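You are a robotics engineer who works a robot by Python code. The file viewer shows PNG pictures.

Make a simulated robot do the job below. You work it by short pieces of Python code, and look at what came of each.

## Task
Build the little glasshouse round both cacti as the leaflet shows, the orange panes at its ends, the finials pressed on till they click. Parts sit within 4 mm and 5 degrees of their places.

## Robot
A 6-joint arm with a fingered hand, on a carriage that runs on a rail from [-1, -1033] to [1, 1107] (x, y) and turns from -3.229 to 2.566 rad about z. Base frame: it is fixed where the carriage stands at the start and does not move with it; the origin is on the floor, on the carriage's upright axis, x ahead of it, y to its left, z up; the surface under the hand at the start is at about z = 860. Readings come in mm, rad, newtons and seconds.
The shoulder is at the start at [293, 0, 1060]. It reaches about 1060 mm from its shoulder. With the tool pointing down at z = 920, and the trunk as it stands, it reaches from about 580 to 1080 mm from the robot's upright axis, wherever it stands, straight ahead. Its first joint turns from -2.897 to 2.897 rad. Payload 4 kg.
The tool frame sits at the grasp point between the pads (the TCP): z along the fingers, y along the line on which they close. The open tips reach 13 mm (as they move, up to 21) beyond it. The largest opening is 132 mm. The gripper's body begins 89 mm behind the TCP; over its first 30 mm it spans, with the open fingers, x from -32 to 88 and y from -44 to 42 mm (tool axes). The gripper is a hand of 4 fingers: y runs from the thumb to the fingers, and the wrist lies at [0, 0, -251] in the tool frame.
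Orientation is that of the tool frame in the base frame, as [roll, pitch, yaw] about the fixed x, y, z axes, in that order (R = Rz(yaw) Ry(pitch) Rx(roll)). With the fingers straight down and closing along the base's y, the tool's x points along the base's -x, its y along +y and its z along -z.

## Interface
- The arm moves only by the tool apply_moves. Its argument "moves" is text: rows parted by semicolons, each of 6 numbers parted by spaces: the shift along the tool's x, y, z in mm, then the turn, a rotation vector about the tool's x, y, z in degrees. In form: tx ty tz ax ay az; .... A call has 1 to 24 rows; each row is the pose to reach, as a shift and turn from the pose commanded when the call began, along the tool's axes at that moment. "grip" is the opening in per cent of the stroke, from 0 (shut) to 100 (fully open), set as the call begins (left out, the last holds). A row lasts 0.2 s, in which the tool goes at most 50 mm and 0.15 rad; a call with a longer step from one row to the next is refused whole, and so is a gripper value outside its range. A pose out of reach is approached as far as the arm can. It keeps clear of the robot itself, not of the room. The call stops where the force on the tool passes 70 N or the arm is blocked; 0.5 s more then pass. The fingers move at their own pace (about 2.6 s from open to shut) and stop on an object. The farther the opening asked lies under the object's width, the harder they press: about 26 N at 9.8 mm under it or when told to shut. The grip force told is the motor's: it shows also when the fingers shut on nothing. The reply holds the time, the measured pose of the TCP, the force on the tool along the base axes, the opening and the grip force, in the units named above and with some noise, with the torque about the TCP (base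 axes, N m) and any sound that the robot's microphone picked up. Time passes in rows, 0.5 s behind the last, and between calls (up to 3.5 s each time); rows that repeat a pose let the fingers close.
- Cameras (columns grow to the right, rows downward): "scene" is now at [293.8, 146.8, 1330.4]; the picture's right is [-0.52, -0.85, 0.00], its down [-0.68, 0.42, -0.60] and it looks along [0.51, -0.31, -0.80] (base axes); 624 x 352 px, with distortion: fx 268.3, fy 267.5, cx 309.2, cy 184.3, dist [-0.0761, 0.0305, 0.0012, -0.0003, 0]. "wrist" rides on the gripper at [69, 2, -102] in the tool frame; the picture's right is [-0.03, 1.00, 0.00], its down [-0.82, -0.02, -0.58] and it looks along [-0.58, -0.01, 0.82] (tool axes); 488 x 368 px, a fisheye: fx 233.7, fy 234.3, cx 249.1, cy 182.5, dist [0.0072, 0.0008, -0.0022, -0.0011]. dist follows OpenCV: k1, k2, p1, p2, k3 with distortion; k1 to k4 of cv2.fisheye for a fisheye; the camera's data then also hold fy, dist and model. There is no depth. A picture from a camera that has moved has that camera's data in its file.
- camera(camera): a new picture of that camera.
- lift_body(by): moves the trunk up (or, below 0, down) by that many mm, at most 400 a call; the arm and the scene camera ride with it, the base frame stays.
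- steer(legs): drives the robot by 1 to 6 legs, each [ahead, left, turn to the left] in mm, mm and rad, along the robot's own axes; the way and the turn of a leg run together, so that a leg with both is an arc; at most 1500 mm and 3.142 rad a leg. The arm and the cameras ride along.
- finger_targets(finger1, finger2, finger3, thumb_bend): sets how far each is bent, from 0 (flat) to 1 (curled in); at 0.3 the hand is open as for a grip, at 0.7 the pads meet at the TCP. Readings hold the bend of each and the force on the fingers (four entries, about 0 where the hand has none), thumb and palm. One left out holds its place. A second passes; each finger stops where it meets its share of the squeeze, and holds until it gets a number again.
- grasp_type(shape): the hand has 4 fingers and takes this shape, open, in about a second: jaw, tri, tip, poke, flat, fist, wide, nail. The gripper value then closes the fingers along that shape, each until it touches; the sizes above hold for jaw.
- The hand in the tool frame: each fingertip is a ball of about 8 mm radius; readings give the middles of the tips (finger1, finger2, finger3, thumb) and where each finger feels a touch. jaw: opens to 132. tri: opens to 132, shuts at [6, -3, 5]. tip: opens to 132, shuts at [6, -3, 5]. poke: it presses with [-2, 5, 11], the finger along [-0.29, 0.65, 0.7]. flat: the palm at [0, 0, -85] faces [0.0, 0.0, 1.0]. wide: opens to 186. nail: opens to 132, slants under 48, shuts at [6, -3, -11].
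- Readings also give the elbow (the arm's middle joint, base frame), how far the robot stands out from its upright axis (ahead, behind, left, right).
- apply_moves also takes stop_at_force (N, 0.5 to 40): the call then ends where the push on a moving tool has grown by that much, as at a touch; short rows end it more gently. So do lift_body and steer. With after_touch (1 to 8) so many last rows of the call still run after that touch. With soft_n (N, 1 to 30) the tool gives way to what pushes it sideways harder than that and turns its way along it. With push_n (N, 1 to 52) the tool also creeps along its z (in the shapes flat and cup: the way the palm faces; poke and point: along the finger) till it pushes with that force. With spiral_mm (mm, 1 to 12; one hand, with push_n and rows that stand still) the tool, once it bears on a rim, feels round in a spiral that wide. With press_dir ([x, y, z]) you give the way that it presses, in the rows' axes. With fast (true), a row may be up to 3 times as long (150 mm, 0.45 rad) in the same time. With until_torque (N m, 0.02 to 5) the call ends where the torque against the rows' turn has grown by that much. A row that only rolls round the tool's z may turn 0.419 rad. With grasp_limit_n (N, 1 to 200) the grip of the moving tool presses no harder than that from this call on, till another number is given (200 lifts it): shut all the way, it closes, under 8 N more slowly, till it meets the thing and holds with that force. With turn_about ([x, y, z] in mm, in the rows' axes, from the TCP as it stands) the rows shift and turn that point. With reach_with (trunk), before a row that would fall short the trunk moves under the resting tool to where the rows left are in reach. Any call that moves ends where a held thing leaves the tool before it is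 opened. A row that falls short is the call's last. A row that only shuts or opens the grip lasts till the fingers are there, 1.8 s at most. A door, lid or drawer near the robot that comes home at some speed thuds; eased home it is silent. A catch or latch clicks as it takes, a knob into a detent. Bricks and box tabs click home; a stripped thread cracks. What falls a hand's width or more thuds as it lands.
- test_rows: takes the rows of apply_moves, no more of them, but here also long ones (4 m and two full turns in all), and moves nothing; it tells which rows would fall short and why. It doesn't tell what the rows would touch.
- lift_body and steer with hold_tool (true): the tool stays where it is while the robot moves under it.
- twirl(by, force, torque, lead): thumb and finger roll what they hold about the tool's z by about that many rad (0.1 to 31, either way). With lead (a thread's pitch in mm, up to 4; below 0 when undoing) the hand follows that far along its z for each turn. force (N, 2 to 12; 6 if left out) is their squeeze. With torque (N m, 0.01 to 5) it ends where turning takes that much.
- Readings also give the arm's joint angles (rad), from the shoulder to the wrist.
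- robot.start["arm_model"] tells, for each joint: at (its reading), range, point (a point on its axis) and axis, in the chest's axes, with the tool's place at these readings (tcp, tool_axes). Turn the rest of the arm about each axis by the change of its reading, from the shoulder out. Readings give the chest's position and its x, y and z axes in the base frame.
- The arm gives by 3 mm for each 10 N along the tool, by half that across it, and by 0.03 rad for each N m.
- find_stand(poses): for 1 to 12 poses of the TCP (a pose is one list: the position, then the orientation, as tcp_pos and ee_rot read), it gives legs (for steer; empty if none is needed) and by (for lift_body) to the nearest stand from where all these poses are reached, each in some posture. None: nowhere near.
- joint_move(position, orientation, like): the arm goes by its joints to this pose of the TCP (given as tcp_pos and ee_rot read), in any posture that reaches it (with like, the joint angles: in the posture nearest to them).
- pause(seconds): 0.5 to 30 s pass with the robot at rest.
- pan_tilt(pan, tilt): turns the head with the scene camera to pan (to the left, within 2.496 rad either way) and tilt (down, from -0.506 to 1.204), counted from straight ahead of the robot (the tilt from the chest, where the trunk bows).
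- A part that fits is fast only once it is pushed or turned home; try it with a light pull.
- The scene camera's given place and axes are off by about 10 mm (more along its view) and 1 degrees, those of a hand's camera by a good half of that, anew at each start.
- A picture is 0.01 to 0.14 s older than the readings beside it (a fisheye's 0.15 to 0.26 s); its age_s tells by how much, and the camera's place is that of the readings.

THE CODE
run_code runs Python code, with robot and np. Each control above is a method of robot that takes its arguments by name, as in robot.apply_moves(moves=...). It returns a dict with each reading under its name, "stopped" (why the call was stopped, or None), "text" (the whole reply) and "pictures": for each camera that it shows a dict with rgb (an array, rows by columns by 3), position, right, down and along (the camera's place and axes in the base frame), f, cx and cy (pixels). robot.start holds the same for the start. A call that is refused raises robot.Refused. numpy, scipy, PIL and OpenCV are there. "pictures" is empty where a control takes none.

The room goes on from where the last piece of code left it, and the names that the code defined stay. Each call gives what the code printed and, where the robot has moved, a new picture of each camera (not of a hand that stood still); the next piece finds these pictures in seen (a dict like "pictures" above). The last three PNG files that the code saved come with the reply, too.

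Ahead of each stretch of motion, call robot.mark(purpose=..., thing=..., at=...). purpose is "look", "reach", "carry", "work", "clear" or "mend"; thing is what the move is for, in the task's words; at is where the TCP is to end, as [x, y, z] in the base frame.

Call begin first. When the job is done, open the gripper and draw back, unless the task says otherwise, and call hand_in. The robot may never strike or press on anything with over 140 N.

Request:
begin()

```text
The code runs in /workdir/runs/start0.
time_s: 0.0
tcp_pos: [741.8, -101.4, 1119.2]
ee_rot: [3.141, 0.001, -3.141]
ft_force: [-0.4, 0.3, 0.4]
wrist_torque: [0.04, -0.01, 0.01]
finger_gap: 131.7
finger_force: 0.0
shape: jaw
bend: [0.3, 0.3, 0.3, 0.3]
finger forces: [0.1, 0.0, 0.1, 0.0, 0.0, 0.0]
fingertips: [[17.7, 74.1, 5.4], [-17.6, 74.0, 5.2], [-17.2, -73.7, 5.2], [17.6, -73.9, 5.2]]
joint angles: [0.225, 0.134, 0.0, 1.822, 0.0, 1.185, -1.796]
elbow: [388.6, -21.1, 1475.9]
trunk travel left (down, up): [-375.0, 253.0]
robot x, y, heading: [-4.6, -0.2, 0.004]
stands out: [792.0, 300.0, 1337.0, 1263.0]
chest position: [292.9, 0.1, 1059.2]
chest axes: [[1.0, 0.0, 0.0], [0.0, 1.0, 0.0], [0.0, 0.0, 1.0]]
head pan, tilt: [-0.548, 0.929]
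at 0 s; pictures: scene, wrist
```

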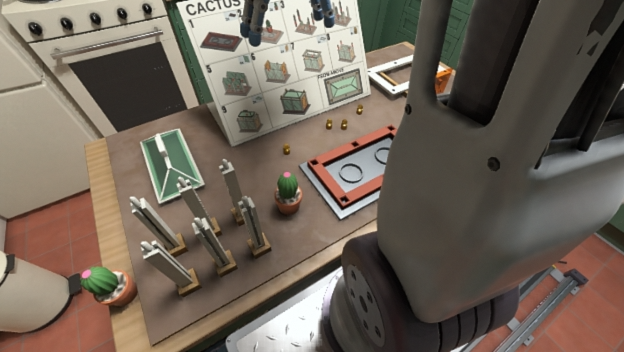

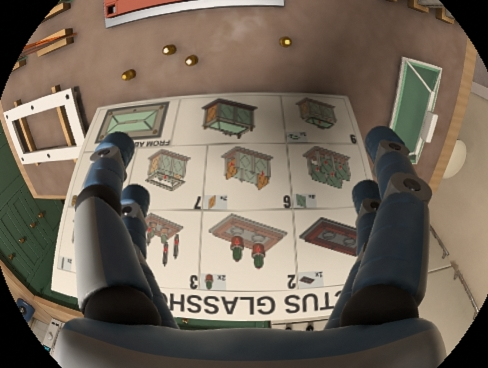

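```python
import cv2, os
from PIL import Image
print(robot.start.keys())
for k,v in robot.start['pictures'].items():
    print(k,{kk:(vv if kk!='rgb' else vv.shape) for kk,vv in v.items()})
print(robot.start['arm_model'])
def save(img,name,scale=1,box=None,rot=False):
    im=Image.fromarray(img)
    if box: im=im.crop(box)
    im=im.resize((int(im.width*scale),int(im.height*scale)),Image.LANCZOS)
    if rot: im=im.rotate(180)
    im.save(name)
P=robot.start['pictures']
save(P['scene']['rgb'],'a.png',3)
save(P['wrist']['rgb'],'b.png',4,rot=True)
print(os.getcwd(), os.listdir('.'))
```

```text
dict_keys(['stopped', 'text', 'time_s', 'tcp_pos', 'ee_rot', 'ft_force', 'wrist_torque', 'finger_gap', 'finger_force', 'shape', 'bend', 'finger forces', 'fingertips', 'joint angles', 'elbow', 'trunk travel left (down, up)', 'robot x, y, heading', 'stands out', 'chest position', 'chest axes', 'head pan, tilt', 'pictures', 'arm_model'])
scene {'position': array([ 293.8,  146.8, 1330.4]), 'right': array([-0.5208, -0.8537,  0.    ]), 'down': array([-0.6837,  0.4171, -0.5988]), 'along': array([ 0.5112, -0.3118, -0.8009]), 'f': 268.3, 'cx': 309.2, 'cy': 184.3, 'fy': 267.5, 'dist': array([-0.0761,  0.0305,  0.0012, -0.0003,  0.    ]), 'model': 'radial', 'age_s': 0.049, 'rgb': (352, 624, 3)}
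wrist {'position': array([ 673.1, -101.5, 1221. ]), 'right': array([ 0.0245,  0.9997, -0.0013]), 'down': array([ 0.8156, -0.0192,  0.5782]), 'along': array([ 0.5781, -0.0152, -0.8159]), 'f': 233.7, 'cx': 249.1, 'cy': 182.5, 'fy': 234.3, 'dist': array([ 0.0072,  0.0008, -0.0022, -0.0011]), 'model': 'fisheye', 'age_s': 0.226, 'rgb': (368, 488, 3)}
{'at': [0.22462, 0.13404, 0.0, 1.8216, -0.00017, 1.18595, -1.79542], 'range': [[-2.86234, 2.86234], [-1.46608, 2.05949], [0.0, 0.0], [0.03491, 2.56563], [-2.86234, 2.86234], [-2.00713, 2.00713], [-3.00197, 3.00197]], 'point': [[0.0, 0.0, -162.5], [0.0, 0.0, 0.0], [16.6, -3.8, 126.1], [93.9, -21.5, 414.8], [217.3, -49.6, 406.8], [448.3, -102.4, 310.8], [448.3, -102.4, 240.8]], 'axis': [[0.0, 0.0, -1.0], [0.2227, 0.9749, 0.0], [0.0, 0.0, 0.0], [0.2227, 0.9749, 0.0], [0.9036, -0.2064, -0.3754], [0.2227, 0.9749, -0.0001], [0.0001, -0.0001, -1.0]], 'slides': [False, False, False, False, False, False, False], 'tcp': [448.4, -102.5, 59.5], 'tool_axes': [[-1.0, 0.0, -0.0001], [0.0, 1.0, -0.0001], [0.0001, -0.0001, -1.0]]}
/workdir/runs/start0 ['now.json', '.link', '.new', 'a.png', '.mark', '.shown', 'printed.txt', 'pics', 'b.png']
at 0 s; pictures: a.png, b.png
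```

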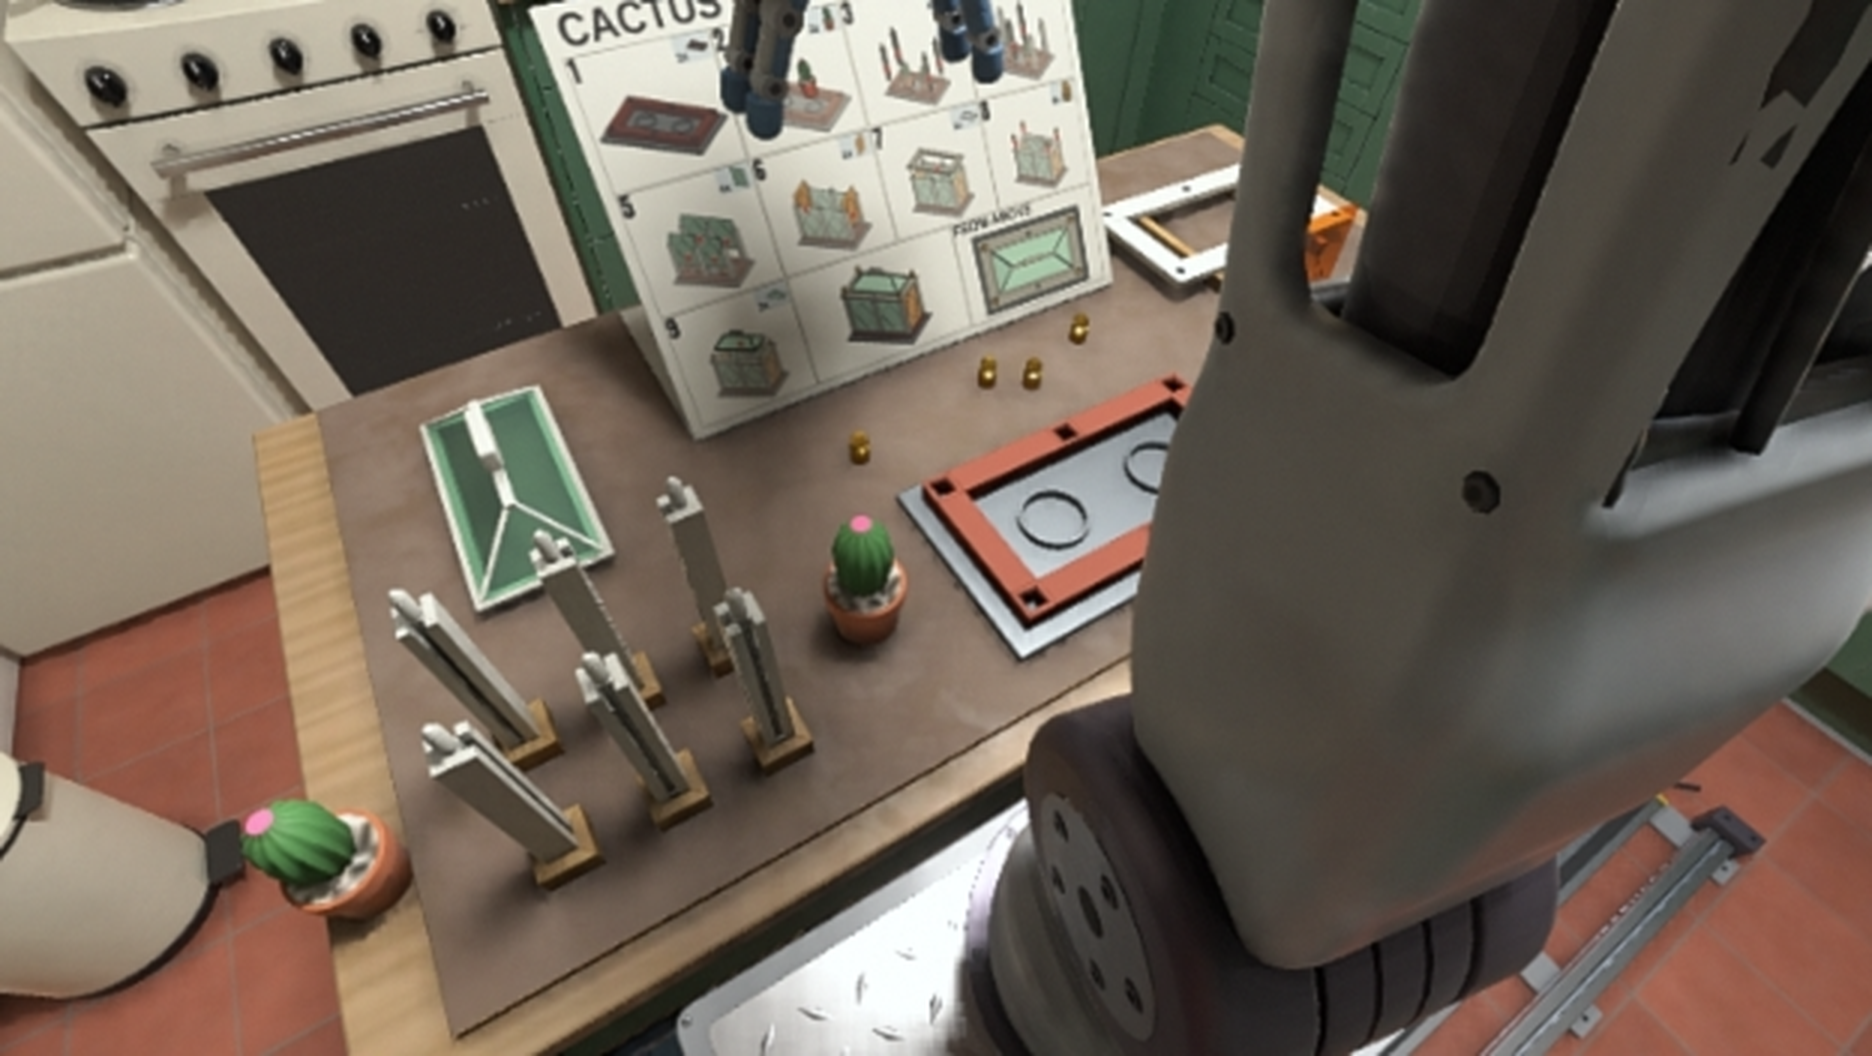

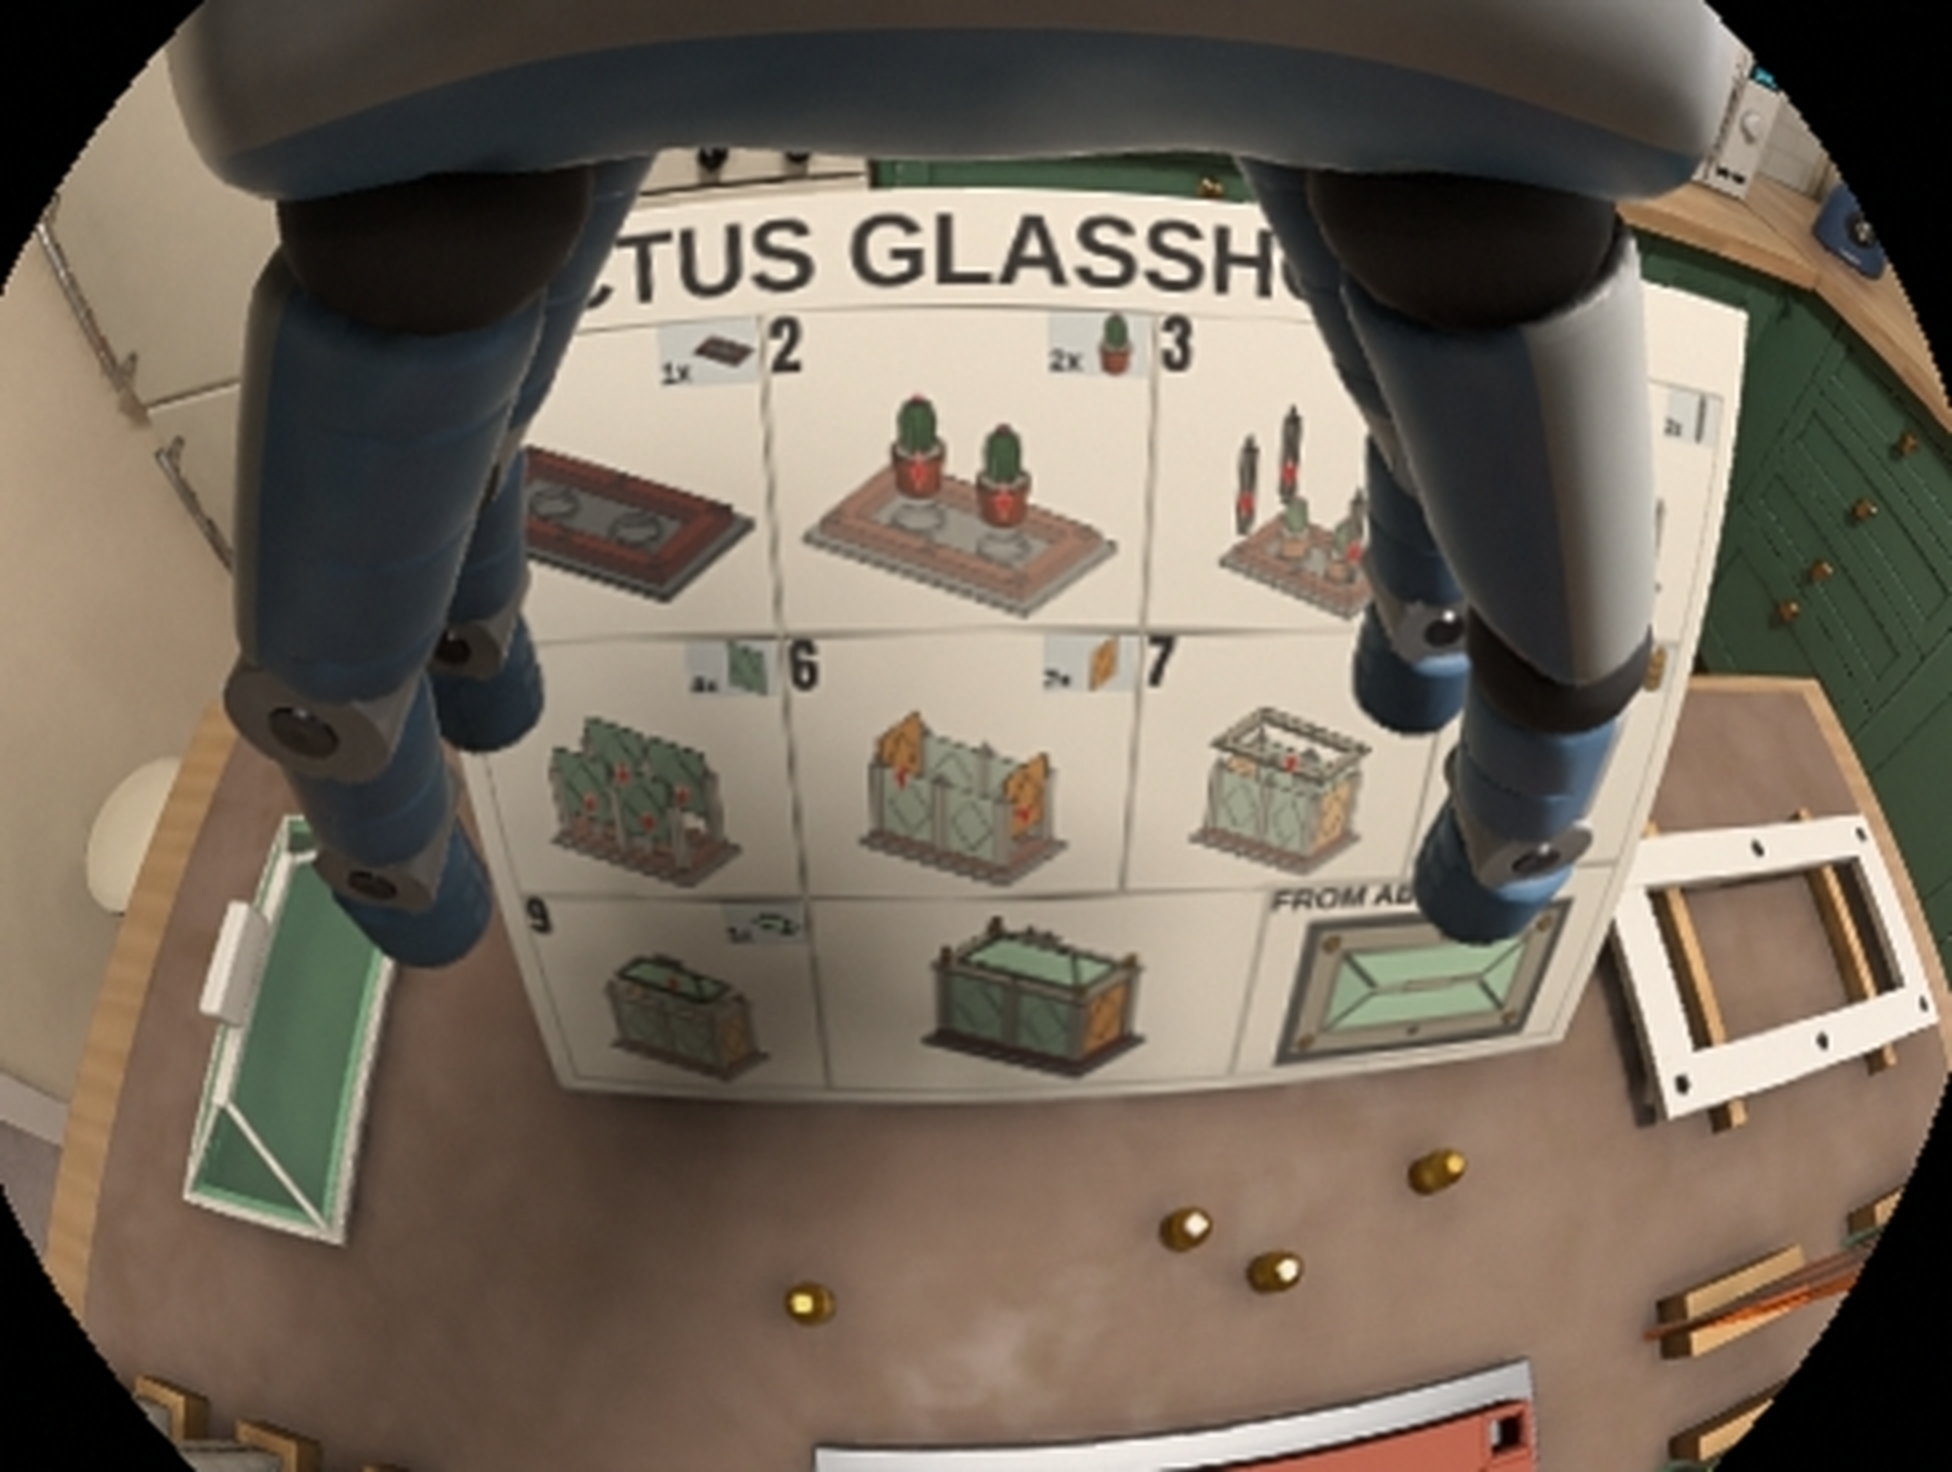

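```python
from scipy.spatial.transform import Rotation as Rot
from scipy.optimize import least_squares
from PIL import ImageDraw
np.set_printoptions(precision=2,suppress=True,linewidth=160)
def Kof(c): return np.array([[c['f'],0,c['cx']],[0,c['fy'],c['cy']],[0,0,1.]])
def Rof(c):
    R=np.array([c['right'],c['down'],c['along']],float).T
    u,s,vt=np.linalg.svd(R); return u@vt
def proj(c,X):
    X=np.atleast_2d(np.array(X,float)); Y=(X-c['position'])@Rof(c)
    d=c['dist']
    if c['model']=='fisheye':
        r=np.hypot(Y[:,0],Y[:,1])+1e-12; th=np.arctan2(r,Y[:,2])
        td=th*(1+d[0]*th**2+d[1]*th**4+d[2]*th**6+d[3]*th**8)
        x=Y[:,0]/r*td; y=Y[:,1]/r*td
    else:
        a=Y[:,0]/Y[:,2]; b=Y[:,1]/Y[:,2]; r2=a*a+b*b
        k=1+d[0]*r2+d[1]*r2**2+d[4]*r2**3
        x=a*k+2*d[2]*a*b+d[3]*(r2+2*a*a); y=b*k+d[2]*(r2+2*b*b)+2*d[3]*a*b
    return np.stack([c['f']*x+c['cx'],c['fy']*y+c['cy']],1)
def ray(c,uv):
    uv=np.atleast_2d(np.array(uv,float)); d=c['dist']
    x=(uv[:,0]-c['cx'])/c['f']; y=(uv[:,1]-c['cy'])/c['fy']
    if c['model']=='fisheye':
        td=np.hypot(x,y)+1e-12; th=td.copy()
        for _ in range(20): th=td/(1+d[0]*th**2+d[1]*th**4+d[2]*th**6+d[3]*th**8)
        v=np.stack([x/td*np.sin(th),y/td*np.sin(th),np.cos(th)],1)
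    else:
        a=x.copy(); b=y.copy()
        for _ in range(50):
            r2=a*a+b*b; k=1+d[0]*r2+d[1]*r2**2+d[4]*r2**3
            a=(x-(2*d[2]*a*b+d[3]*(r2+2*a*a)))/k; b=(y-(d[2]*(r2+2*b*b)+2*d[3]*a*b))/k
        v=np.stack([a,b,np.ones_like(a)],1); v/=np.linalg.norm(v,axis=1)[:,None]
    return v@Rof(c).T
def onz(c,uv,z):
    v=ray(c,uv); p=c['position']; t=(z-p[2])/v[:,2]; return p+v*t[:,None]
def grab(cam,n=6):
    ims=[];cs=[]
    for i in range(n):
        r=robot.camera(camera=cam); c=r['pictures'][cam]; ims.append(c['rgb'].astype(np.float32)); cs.append(c)
    c=dict(cs[-1]); c['rgb']=np.clip(np.mean(ims,0)+.5,0,255).astype(np.uint8); c['f32']=np.mean(ims,0)
    for k in ('position','right','down','along'): c[k]=np.mean([q[k] for q in cs],0)
    c['r']={k:v for k,v in r.items() if k!='pictures'}
    return c
r=robot.camera(camera='scene'); print(r.keys()); print(r['text'])
S0=grab('scene'); W0=grab('wrist')
print(S0['position'],W0['position'])
def pts3(l): return [((a+.5)/3-.5,(b+.5)/3-.5) for a,b in l]
print('base',onz(S0,pts3([(897,495),(1020,657)]),864))
print('fin',onz(S0,pts3([(860,458),(988,383),(1032,384),(1079,338)]),860))
print('cact',onz(S0,pts3([(865,625),(365,880)]),860))
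print('posts',onz(S0,pts3([(565,860),(678,800),(778,745),(525,740),(635,690),(720,650)]),870))
print('table',onz(S0,pts3([(255,435),(456,1036),(317,412)]),860))
def pts4r(l): return [(487-((a+.5)/4-.5),367-((b+.5)/4-.5)) for a,b in l]
print('fin w',onz(W0,pts4r([(812,1303),(1180,1232),(1270,1274),(1430,1175)]),865))
print('base w',onz(W0,pts4r([(816,1448),(1528,1360)]),864))
print('frame w',onz(W0,pts4r([(1668,1117),(1936,1020),(1866,817)]),885))
```

```text
dict_keys(['stopped', 'text', 'taken', 'pictures'])
taken
[ 293.8  146.8 1330.4] [ 673.1 -101.5 1221. ]
base [[652.34 -43.56 864.  ]
 [487.14 -41.94 864.  ]]
fin [[ 705.07  -39.56  860.  ]
 [ 726.51 -177.87  860.  ]
 [ 705.57 -210.06  860.  ]
 [ 734.98 -285.07  860.  ]]
cact [[564.68  32.59 860.  ]
 [562.65 363.19 860.  ]]
posts [[509.83 255.94 870.  ]
 [509.91 187.31 870.  ]
 [511.   121.81 870.  ]
 [594.8  256.02 870.  ]
 [592.5  184.75 870.  ]
 [591.6  126.14 870.  ]]
table [[1006.05  391.33  860.  ]
 [ 455.05  334.82  860.  ]
 [1007.76  340.64  860.  ]]
fin w [[ 678.85  -51.35  865.  ]
 [ 700.44 -186.68  865.  ]
 [ 679.78 -219.93  865.  ]
 [ 708.2  -293.4   865.  ]]
base w [[ 623.53  -52.66  864.  ]
 [ 621.44 -327.63  864.  ]]
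frame w [[ 706.16 -409.29  885.  ]
 [ 704.98 -656.62  885.  ]
 [ 840.14 -664.06  885.  ]]
at 0 s; pictures: none, as the robot has not moved
```

```python
AM=robot.start['arm_model']
Q0=np.array(AM['at']); AX=np.array(AM['axis']); PT=np.array(AM['point']); QR=np.array(AM['range'])
def fk(q,chest=(292.9,0.1,1059.2),allp=False):
    T=np.eye(4); pts=[]
    for i in range(7):
        pts.append(T[:3,:3]@PT[i]+T[:3,3]+chest)
        if np.linalg.norm(AX[i])<.5: continue
        R=Rot.from_rotvec(AX[i]/np.linalg.norm(AX[i])*(q[i]-Q0[i])).as_matrix()
        A=np.eye(4); A[:3,:3]=R; A[:3,3]=PT[i]-R@PT[i]; T=T@A
    p=T[:3,:3]@np.array(AM['tcp'])+T[:3,3]+chest; R=T[:3,:3]@np.array(AM['tool_axes']).T
    return (p,R,np.array(pts)) if allp else (p,R)
def Rdown(az):
    a=np.radians(az); x=np.array([np.cos(a),np.sin(a),0]); z=np.array([0,0,-1.]); return np.stack([x,np.cross(z,x),z],1)
def ik(p,R,chest,q0=None):
    q0=Q0.copy() if q0 is None else np.array(q0,float); idx=[0,1,3,4,5,6]
    def f(v):
        q=q0.copy(); q[idx]=v; pp,RR=fk(q,np.array(chest,float))
        return np.r_[pp-p,300*Rot.from_matrix(RR@R.T).as_rotvec()]
    s=least_squares(f,np.clip(q0[idx],QR[idx,0]+1e-3,QR[idx,1]-1e-3),bounds=(QR[idx,0],QR[idx,1]))
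    q=q0.copy(); q[idx]=s.x; return q,np.linalg.norm(s.fun)
for cz in (1059,960,930):
  print('chest z',cz)
  for p in [(545,25,890),(540,355,890),(545,-135,895),(545,-245,895),(490,112,980),(490,-75,980),(490,-190,980),(490,-75,1150),(690,-50,872)]:
    q,e=ik(np.array(p),Rdown(180),(293,0,cz)); print(p,q,round(e,1))
for ps in ([(545,25,890),(540,355,890),(545,-135,895),(545,-245,895)],[(545,25,890),(540,355,890),(545,-135,895),(545,-245,895),(490,112,980),(490,-75,980),(490,-190,980),(490,-305,980)]):
    print(robot.find_stand(poses=[list(p)+[3.1416,0,3.1416] for p in ps])['text'])
print('edge',onz(S0,pts3([(700,950),(1000,770),(520,1050)]),860))
for z in (700,760,800): print('plate',z,onz(S0,pts3([(680,1010),(1020,810)]),z))
print(robot.test_rows(moves='197 126 229 0 0 0')['text'])
```

```text
chest z 1059
(545, 25, 890) [-0.1   0.14  0.    2.57 -0.    0.5  -1.47] 32.4
(540, 355, 890) [-0.96  0.39  0.    2.19 -0.    0.57 -0.61] 0.0
(545, -135, 895) [ 0.49  0.15  0.    2.57 -0.    0.44 -2.06] 6.8
(545, -245, 895) [ 0.77  0.24  0.    2.41 -0.    0.48 -2.34] 0.0
(490, 112, 980) [-0.52 -0.19  0.    2.57 -0.    0.8  -1.05] 19.0
(490, -75, 980) [ 0.36 -0.22  0.    2.57 -0.    0.85 -1.93] 29.7
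(490, -190, 980) [ 0.77 -0.11  0.    2.52 -0.    0.73 -2.34] 0.0
(490, -75, 1150) [ 0.36 -0.49  0.    2.3  -0.    1.33 -1.93] 0.0
(690, -50, 872) [ 0.13  0.37  0.    2.29 -0.    0.48 -1.7 ] 0.0
chest z 960
(545, 25, 890) [-0.1  -0.18  0.    2.55 -0.    0.77 -1.47] 0.0
(540, 355, 890) [-0.96  0.21  0.    2.1  -0.    0.83 -0.61] 0.0
(545, -135, 895) [ 0.49 -0.11  0.    2.47 -0.    0.78 -2.06] 0.0
(545, -245, 895) [ 0.77  0.04  0.    2.31 -0.    0.79 -2.34] 0.0
(490, 112, 980) [-0.52 -0.4   0.    2.44 -0.    1.1  -1.05] 0.0
(490, -75, 980) [ 0.36 -0.44  0.    2.47 -0.    1.12 -1.93] 0.0
(490, -190, 980) [ 0.77 -0.27  0.    2.35 -0.    1.06 -2.34] 0.0
(490, -75, 1150) [ 0.36 -0.49  0.    2.04 -0.    1.59 -1.93] 0.0
(690, -50, 872) [ 0.13  0.18  0.    2.21 -0.    0.75 -1.7 ] 0.0
chest z 930
(545, 25, 890) [-0.1  -0.24  0.    2.5  -0.    0.88 -1.47] 0.0
(540, 355, 890) [-0.96  0.17  0.    2.06 -0.    0.91 -0.61] 0.0
(545, -135, 895) [ 0.49 -0.16  0.    2.42 -0.    0.88 -2.06] 0.0
(545, -245, 895) [ 0.77 -0.01  0.    2.27 -0.    0.88 -2.34] 0.0
(490, 112, 980) [-0.52 -0.42  0.    2.37 -0.    1.19 -1.05] 0.0
(490, -75, 980) [ 0.36 -0.47  0.    2.4  -0.    1.21 -1.93] 0.0
(490, -190, 980) [ 0.77 -0.3   0.    2.29 -0.    1.15 -2.34] 0.0
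(490, -75, 1150) [ 0.36 -0.48  0.    1.95 -0.    1.67 -1.93] 0.0
(690, -50, 872) [ 0.13  0.13  0.    2.18 -0.    0.84 -1.7 ] 0.0
legs: []
by: 200.0
legs: []
by: 200.0
edge [[429.41 209.   860.  ]
 [430.43  12.42 860.  ]
 [431.8  307.53 860.  ]]
plate 700 [[446.02 257.49 700.  ]
 [440.89 -28.01 700.  ]]
plate 760 [[431.53 246.96 760.  ]
 [426.89 -11.37 760.  ]]
plate 800 [[421.87 239.94 800.  ]
 [417.55  -0.28 800.  ]]
would fall short: row 1 (row 1: joint 3 at its end (1 is at the shoulder); short by 55.0 mm and 0.0 rad; the last pose is in reach with the trunk moved by -150.0 mm; with reach_with the robot looks for a place from which the rows are in reach)
fingertips at the last pose, as now bent (base frame): [[526.0, 98.0, 885.0], [562.0, 98.0, 885.0], [562.0, -50.0, 885.0], [526.0, -50.0, 885.0]]
at 0 s; pictures: scene, wrist
```

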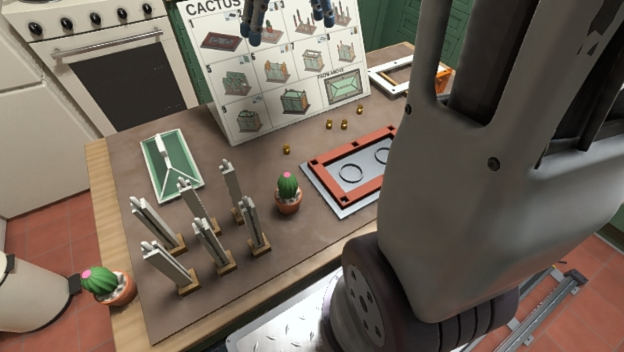

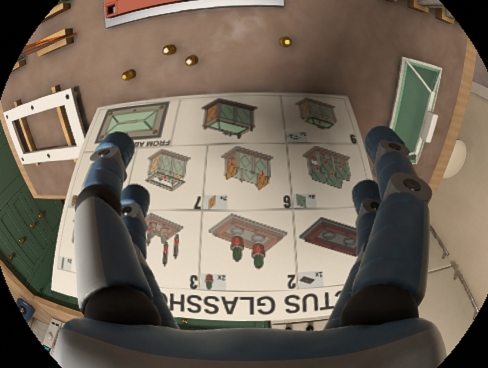

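```python
for p in [(545,25,890),(490,-75,980),(490,112,980),(490,-75,1050),(545,-135,895),(400,0,1000),(350,0,1000),(1000,0,890),(1100,0,890),(770,-535,890)]:
    r=robot.find_stand(poses=[list(p)+[3.1416,0,3.1416]]); print(p,r['text'].replace('\n',' | '))
p0=np.array(robot.start['tcp_pos'])
for p in [(490,-75,980),(490,112,980),(490,-75,1050),(545,-135,895)]:
    d=Rdown(180).T@(np.array(p)-p0)
    print(p,robot.test_rows(moves='%.1f %.1f %.1f 0 0 0'%tuple(d))['text'].split('\n')[0])
save(S0['rgb'],'a.png',5,box=(200,200,560,352))
```

```text
(545, 25, 890) legs: [] | by: 200.0
(490, -75, 980) legs: [] | by: -100.0
(490, 112, 980) legs: [] | by: -100.0
(490, -75, 1050) legs: [] | by: 0.0
(545, -135, 895) legs: [] | by: 100.0
(400, 0, 1000) legs: [] | by: -200.0
(350, 0, 1000) legs: [] | by: -200.0
(1000, 0, 890) legs: [] | by: 0.0
(1100, 0, 890) legs: None | by: None
(770, -535, 890) legs: [[-0.2, -150.0, 0.0]] | by: -100.0
(490, -75, 980) would fall short: row 1 (row 1: joint 3 at its end (1 is at the shoulder); short by 38.0 mm and 0.0 rad; the last pose is in reach with the trunk moved by -100.0 mm; with reach_with the robot looks for a place from which the rows are in reach)
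(490, 112, 980) would fall short: row 1 (row 1: joint 3 at its end (1 is at the shoulder); short by 46.0 mm and 0.0 rad; the last pose is in reach with the trunk moved by -100.0 mm; with reach_with the robot looks for a place from which the rows are in reach)
(490, -75, 1050) every row is in reach
(545, -135, 895) would fall short: row 1 (row 1: joint 3 at its end (1 is at the shoulder); short by 12.0 mm and 0.0 rad; the last pose is in reach with the trunk moved by -100.0 mm; with reach_with the robot looks for a place from which the rows are in reach)
at 0 s; pictures: scene, wrist, a.png
```

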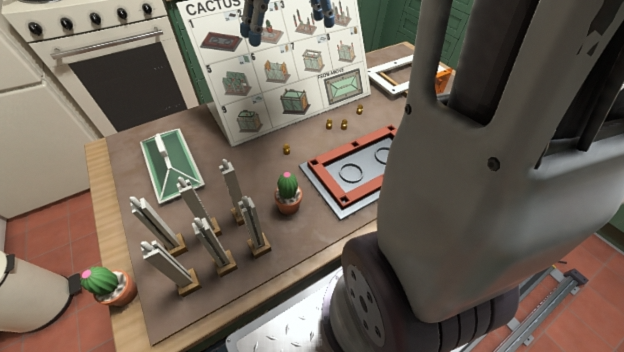

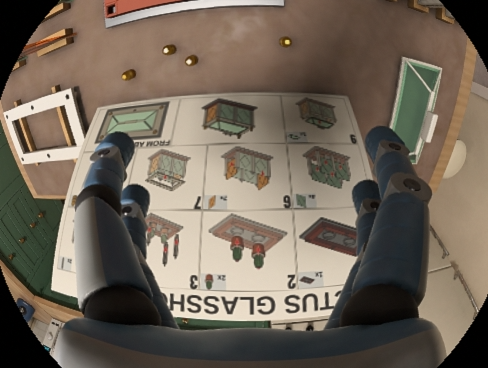

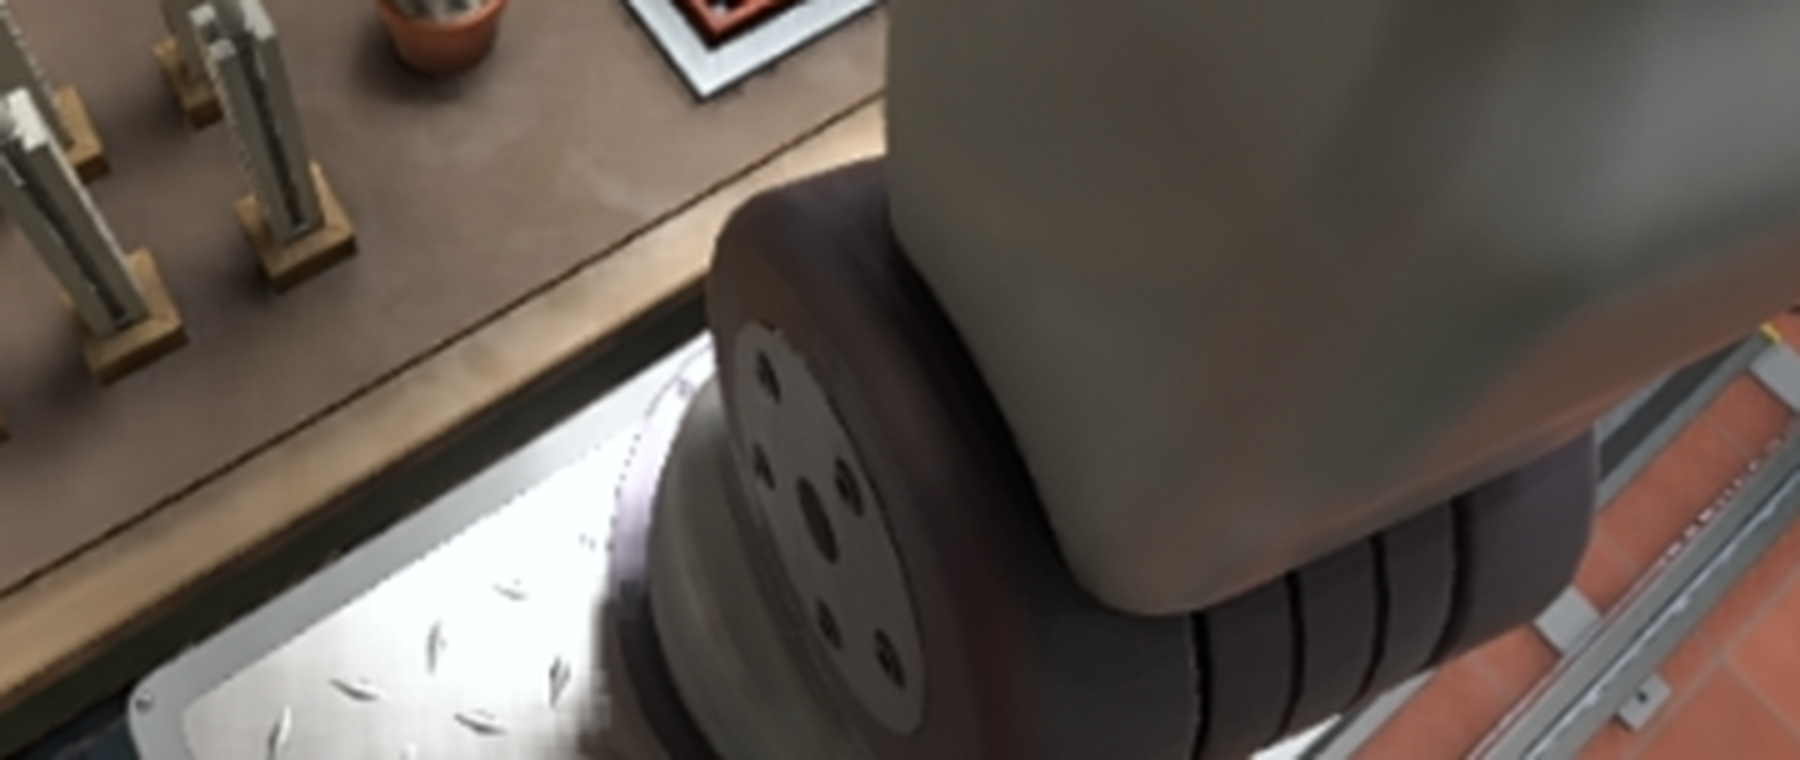

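```python
def z5(a,b): return (200+(a+.5)/5-.5,200+(b+.5)/5-.5)
v=ray(S0,[z5(815,520)])[0]; a=np.array([0.2227,0.9749,0]); sh=np.array([292.9,0.1,1059.2])
A=np.stack([v,-a],1); t=np.linalg.lstsq(A,sh-S0['position'],rcond=None)[0]; print(t,S0['position']+v*t[0],sh+a*t[1])
for uv in [z5(710,280),z5(740,200),z5(750,325),z5(900,735)]:
    v=ray(S0,[uv])[0]; c=sh+a*(t[1]-8); s=((c-S0['position'])@a)/(v@a); X=S0['position']+v*s; print(X,np.linalg.norm(X-c))
for z in (860,880,897): print('plate',z,onz(S0,[z5(150,685),z5(700,330),z5(615,520)],z))
# rectified leaflet
def rectify(c,o,ex,ey,w,h,res,key='rgb'):
    gx,gy=np.meshgrid((np.arange(int(w/res))+.5)*res,(np.arange(int(h/res))+.5)*res)
    X=np.array(o,float)+gx[...,None]*np.array(ex,float)+gy[...,None]*np.array(ey,float)
    uv=proj(c,X.reshape(-1,3)).reshape(gx.shape+(2,)).astype(np.float32)
    return cv2.remap(c[key],uv[...,0],uv[...,1],cv2.INTER_CUBIC)
def crop(c,box,s,name=None,rot=False,marks=None,lines=None,gam=1):
    x0,y0,x1,y1=box
    im=c['rgb'][y0:y1,x0:x1]
    if gam!=1: im=(255*(im/255.)**gam).astype(np.uint8)
    im=cv2.resize(im,None,fx=s,fy=s,interpolation=cv2.INTER_CUBIC).copy()
    f=lambda uv:((np.array(uv)-[x0,y0]+.5)*s-.5)
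    if lines is not None:
        for L in lines:
            L=np.array(L,float); P=np.concatenate([np.linspace(L[i],L[i+1],8) for i in range(len(L)-1)])
            cv2.polylines(im,[np.round(f(proj(c,P))*16).astype(np.int32)],False,(0,255,255),1,cv2.LINE_AA,4)
    if marks is not None:
        for u in f(proj(c,marks)): cv2.drawMarker(im,(int(round(u[0])),int(round(u[1]))),(255,0,255),cv2.MARKER_CROSS,9,1)
    if name: Image.fromarray(im).save(name)
    return im
crop(S0,(110,140,330,310),8,'a.png')
crop(S0,(180,0,380,150),9,'b.png')
```

```text
[281.07  76.04] [ 318.02   72.36 1060.45] [ 309.83   74.23 1059.2 ]
[ 377.7    50.52 1025.68] 78.9175338113713
[ 374.68   51.21 1076.25] 70.43858689794736
[ 359.7    54.63 1043.33] 55.30670618838868
[ 279.31   72.99 1023.45] 46.338693860566444
plate 860 [[404.42 225.11 860.  ]
 [409.74  12.17 860.  ]
 [371.04  73.63 860.  ]]
plate 880 [[399.72 221.78 880.  ]
 [404.81  17.9  880.  ]
 [367.75  76.74 880.  ]]
plate 897 [[395.72 218.95 897.  ]
 [400.62  22.76 897.  ]
 [364.96  79.38 897.  ]]
at 0 s; pictures: a.png, b.png
```

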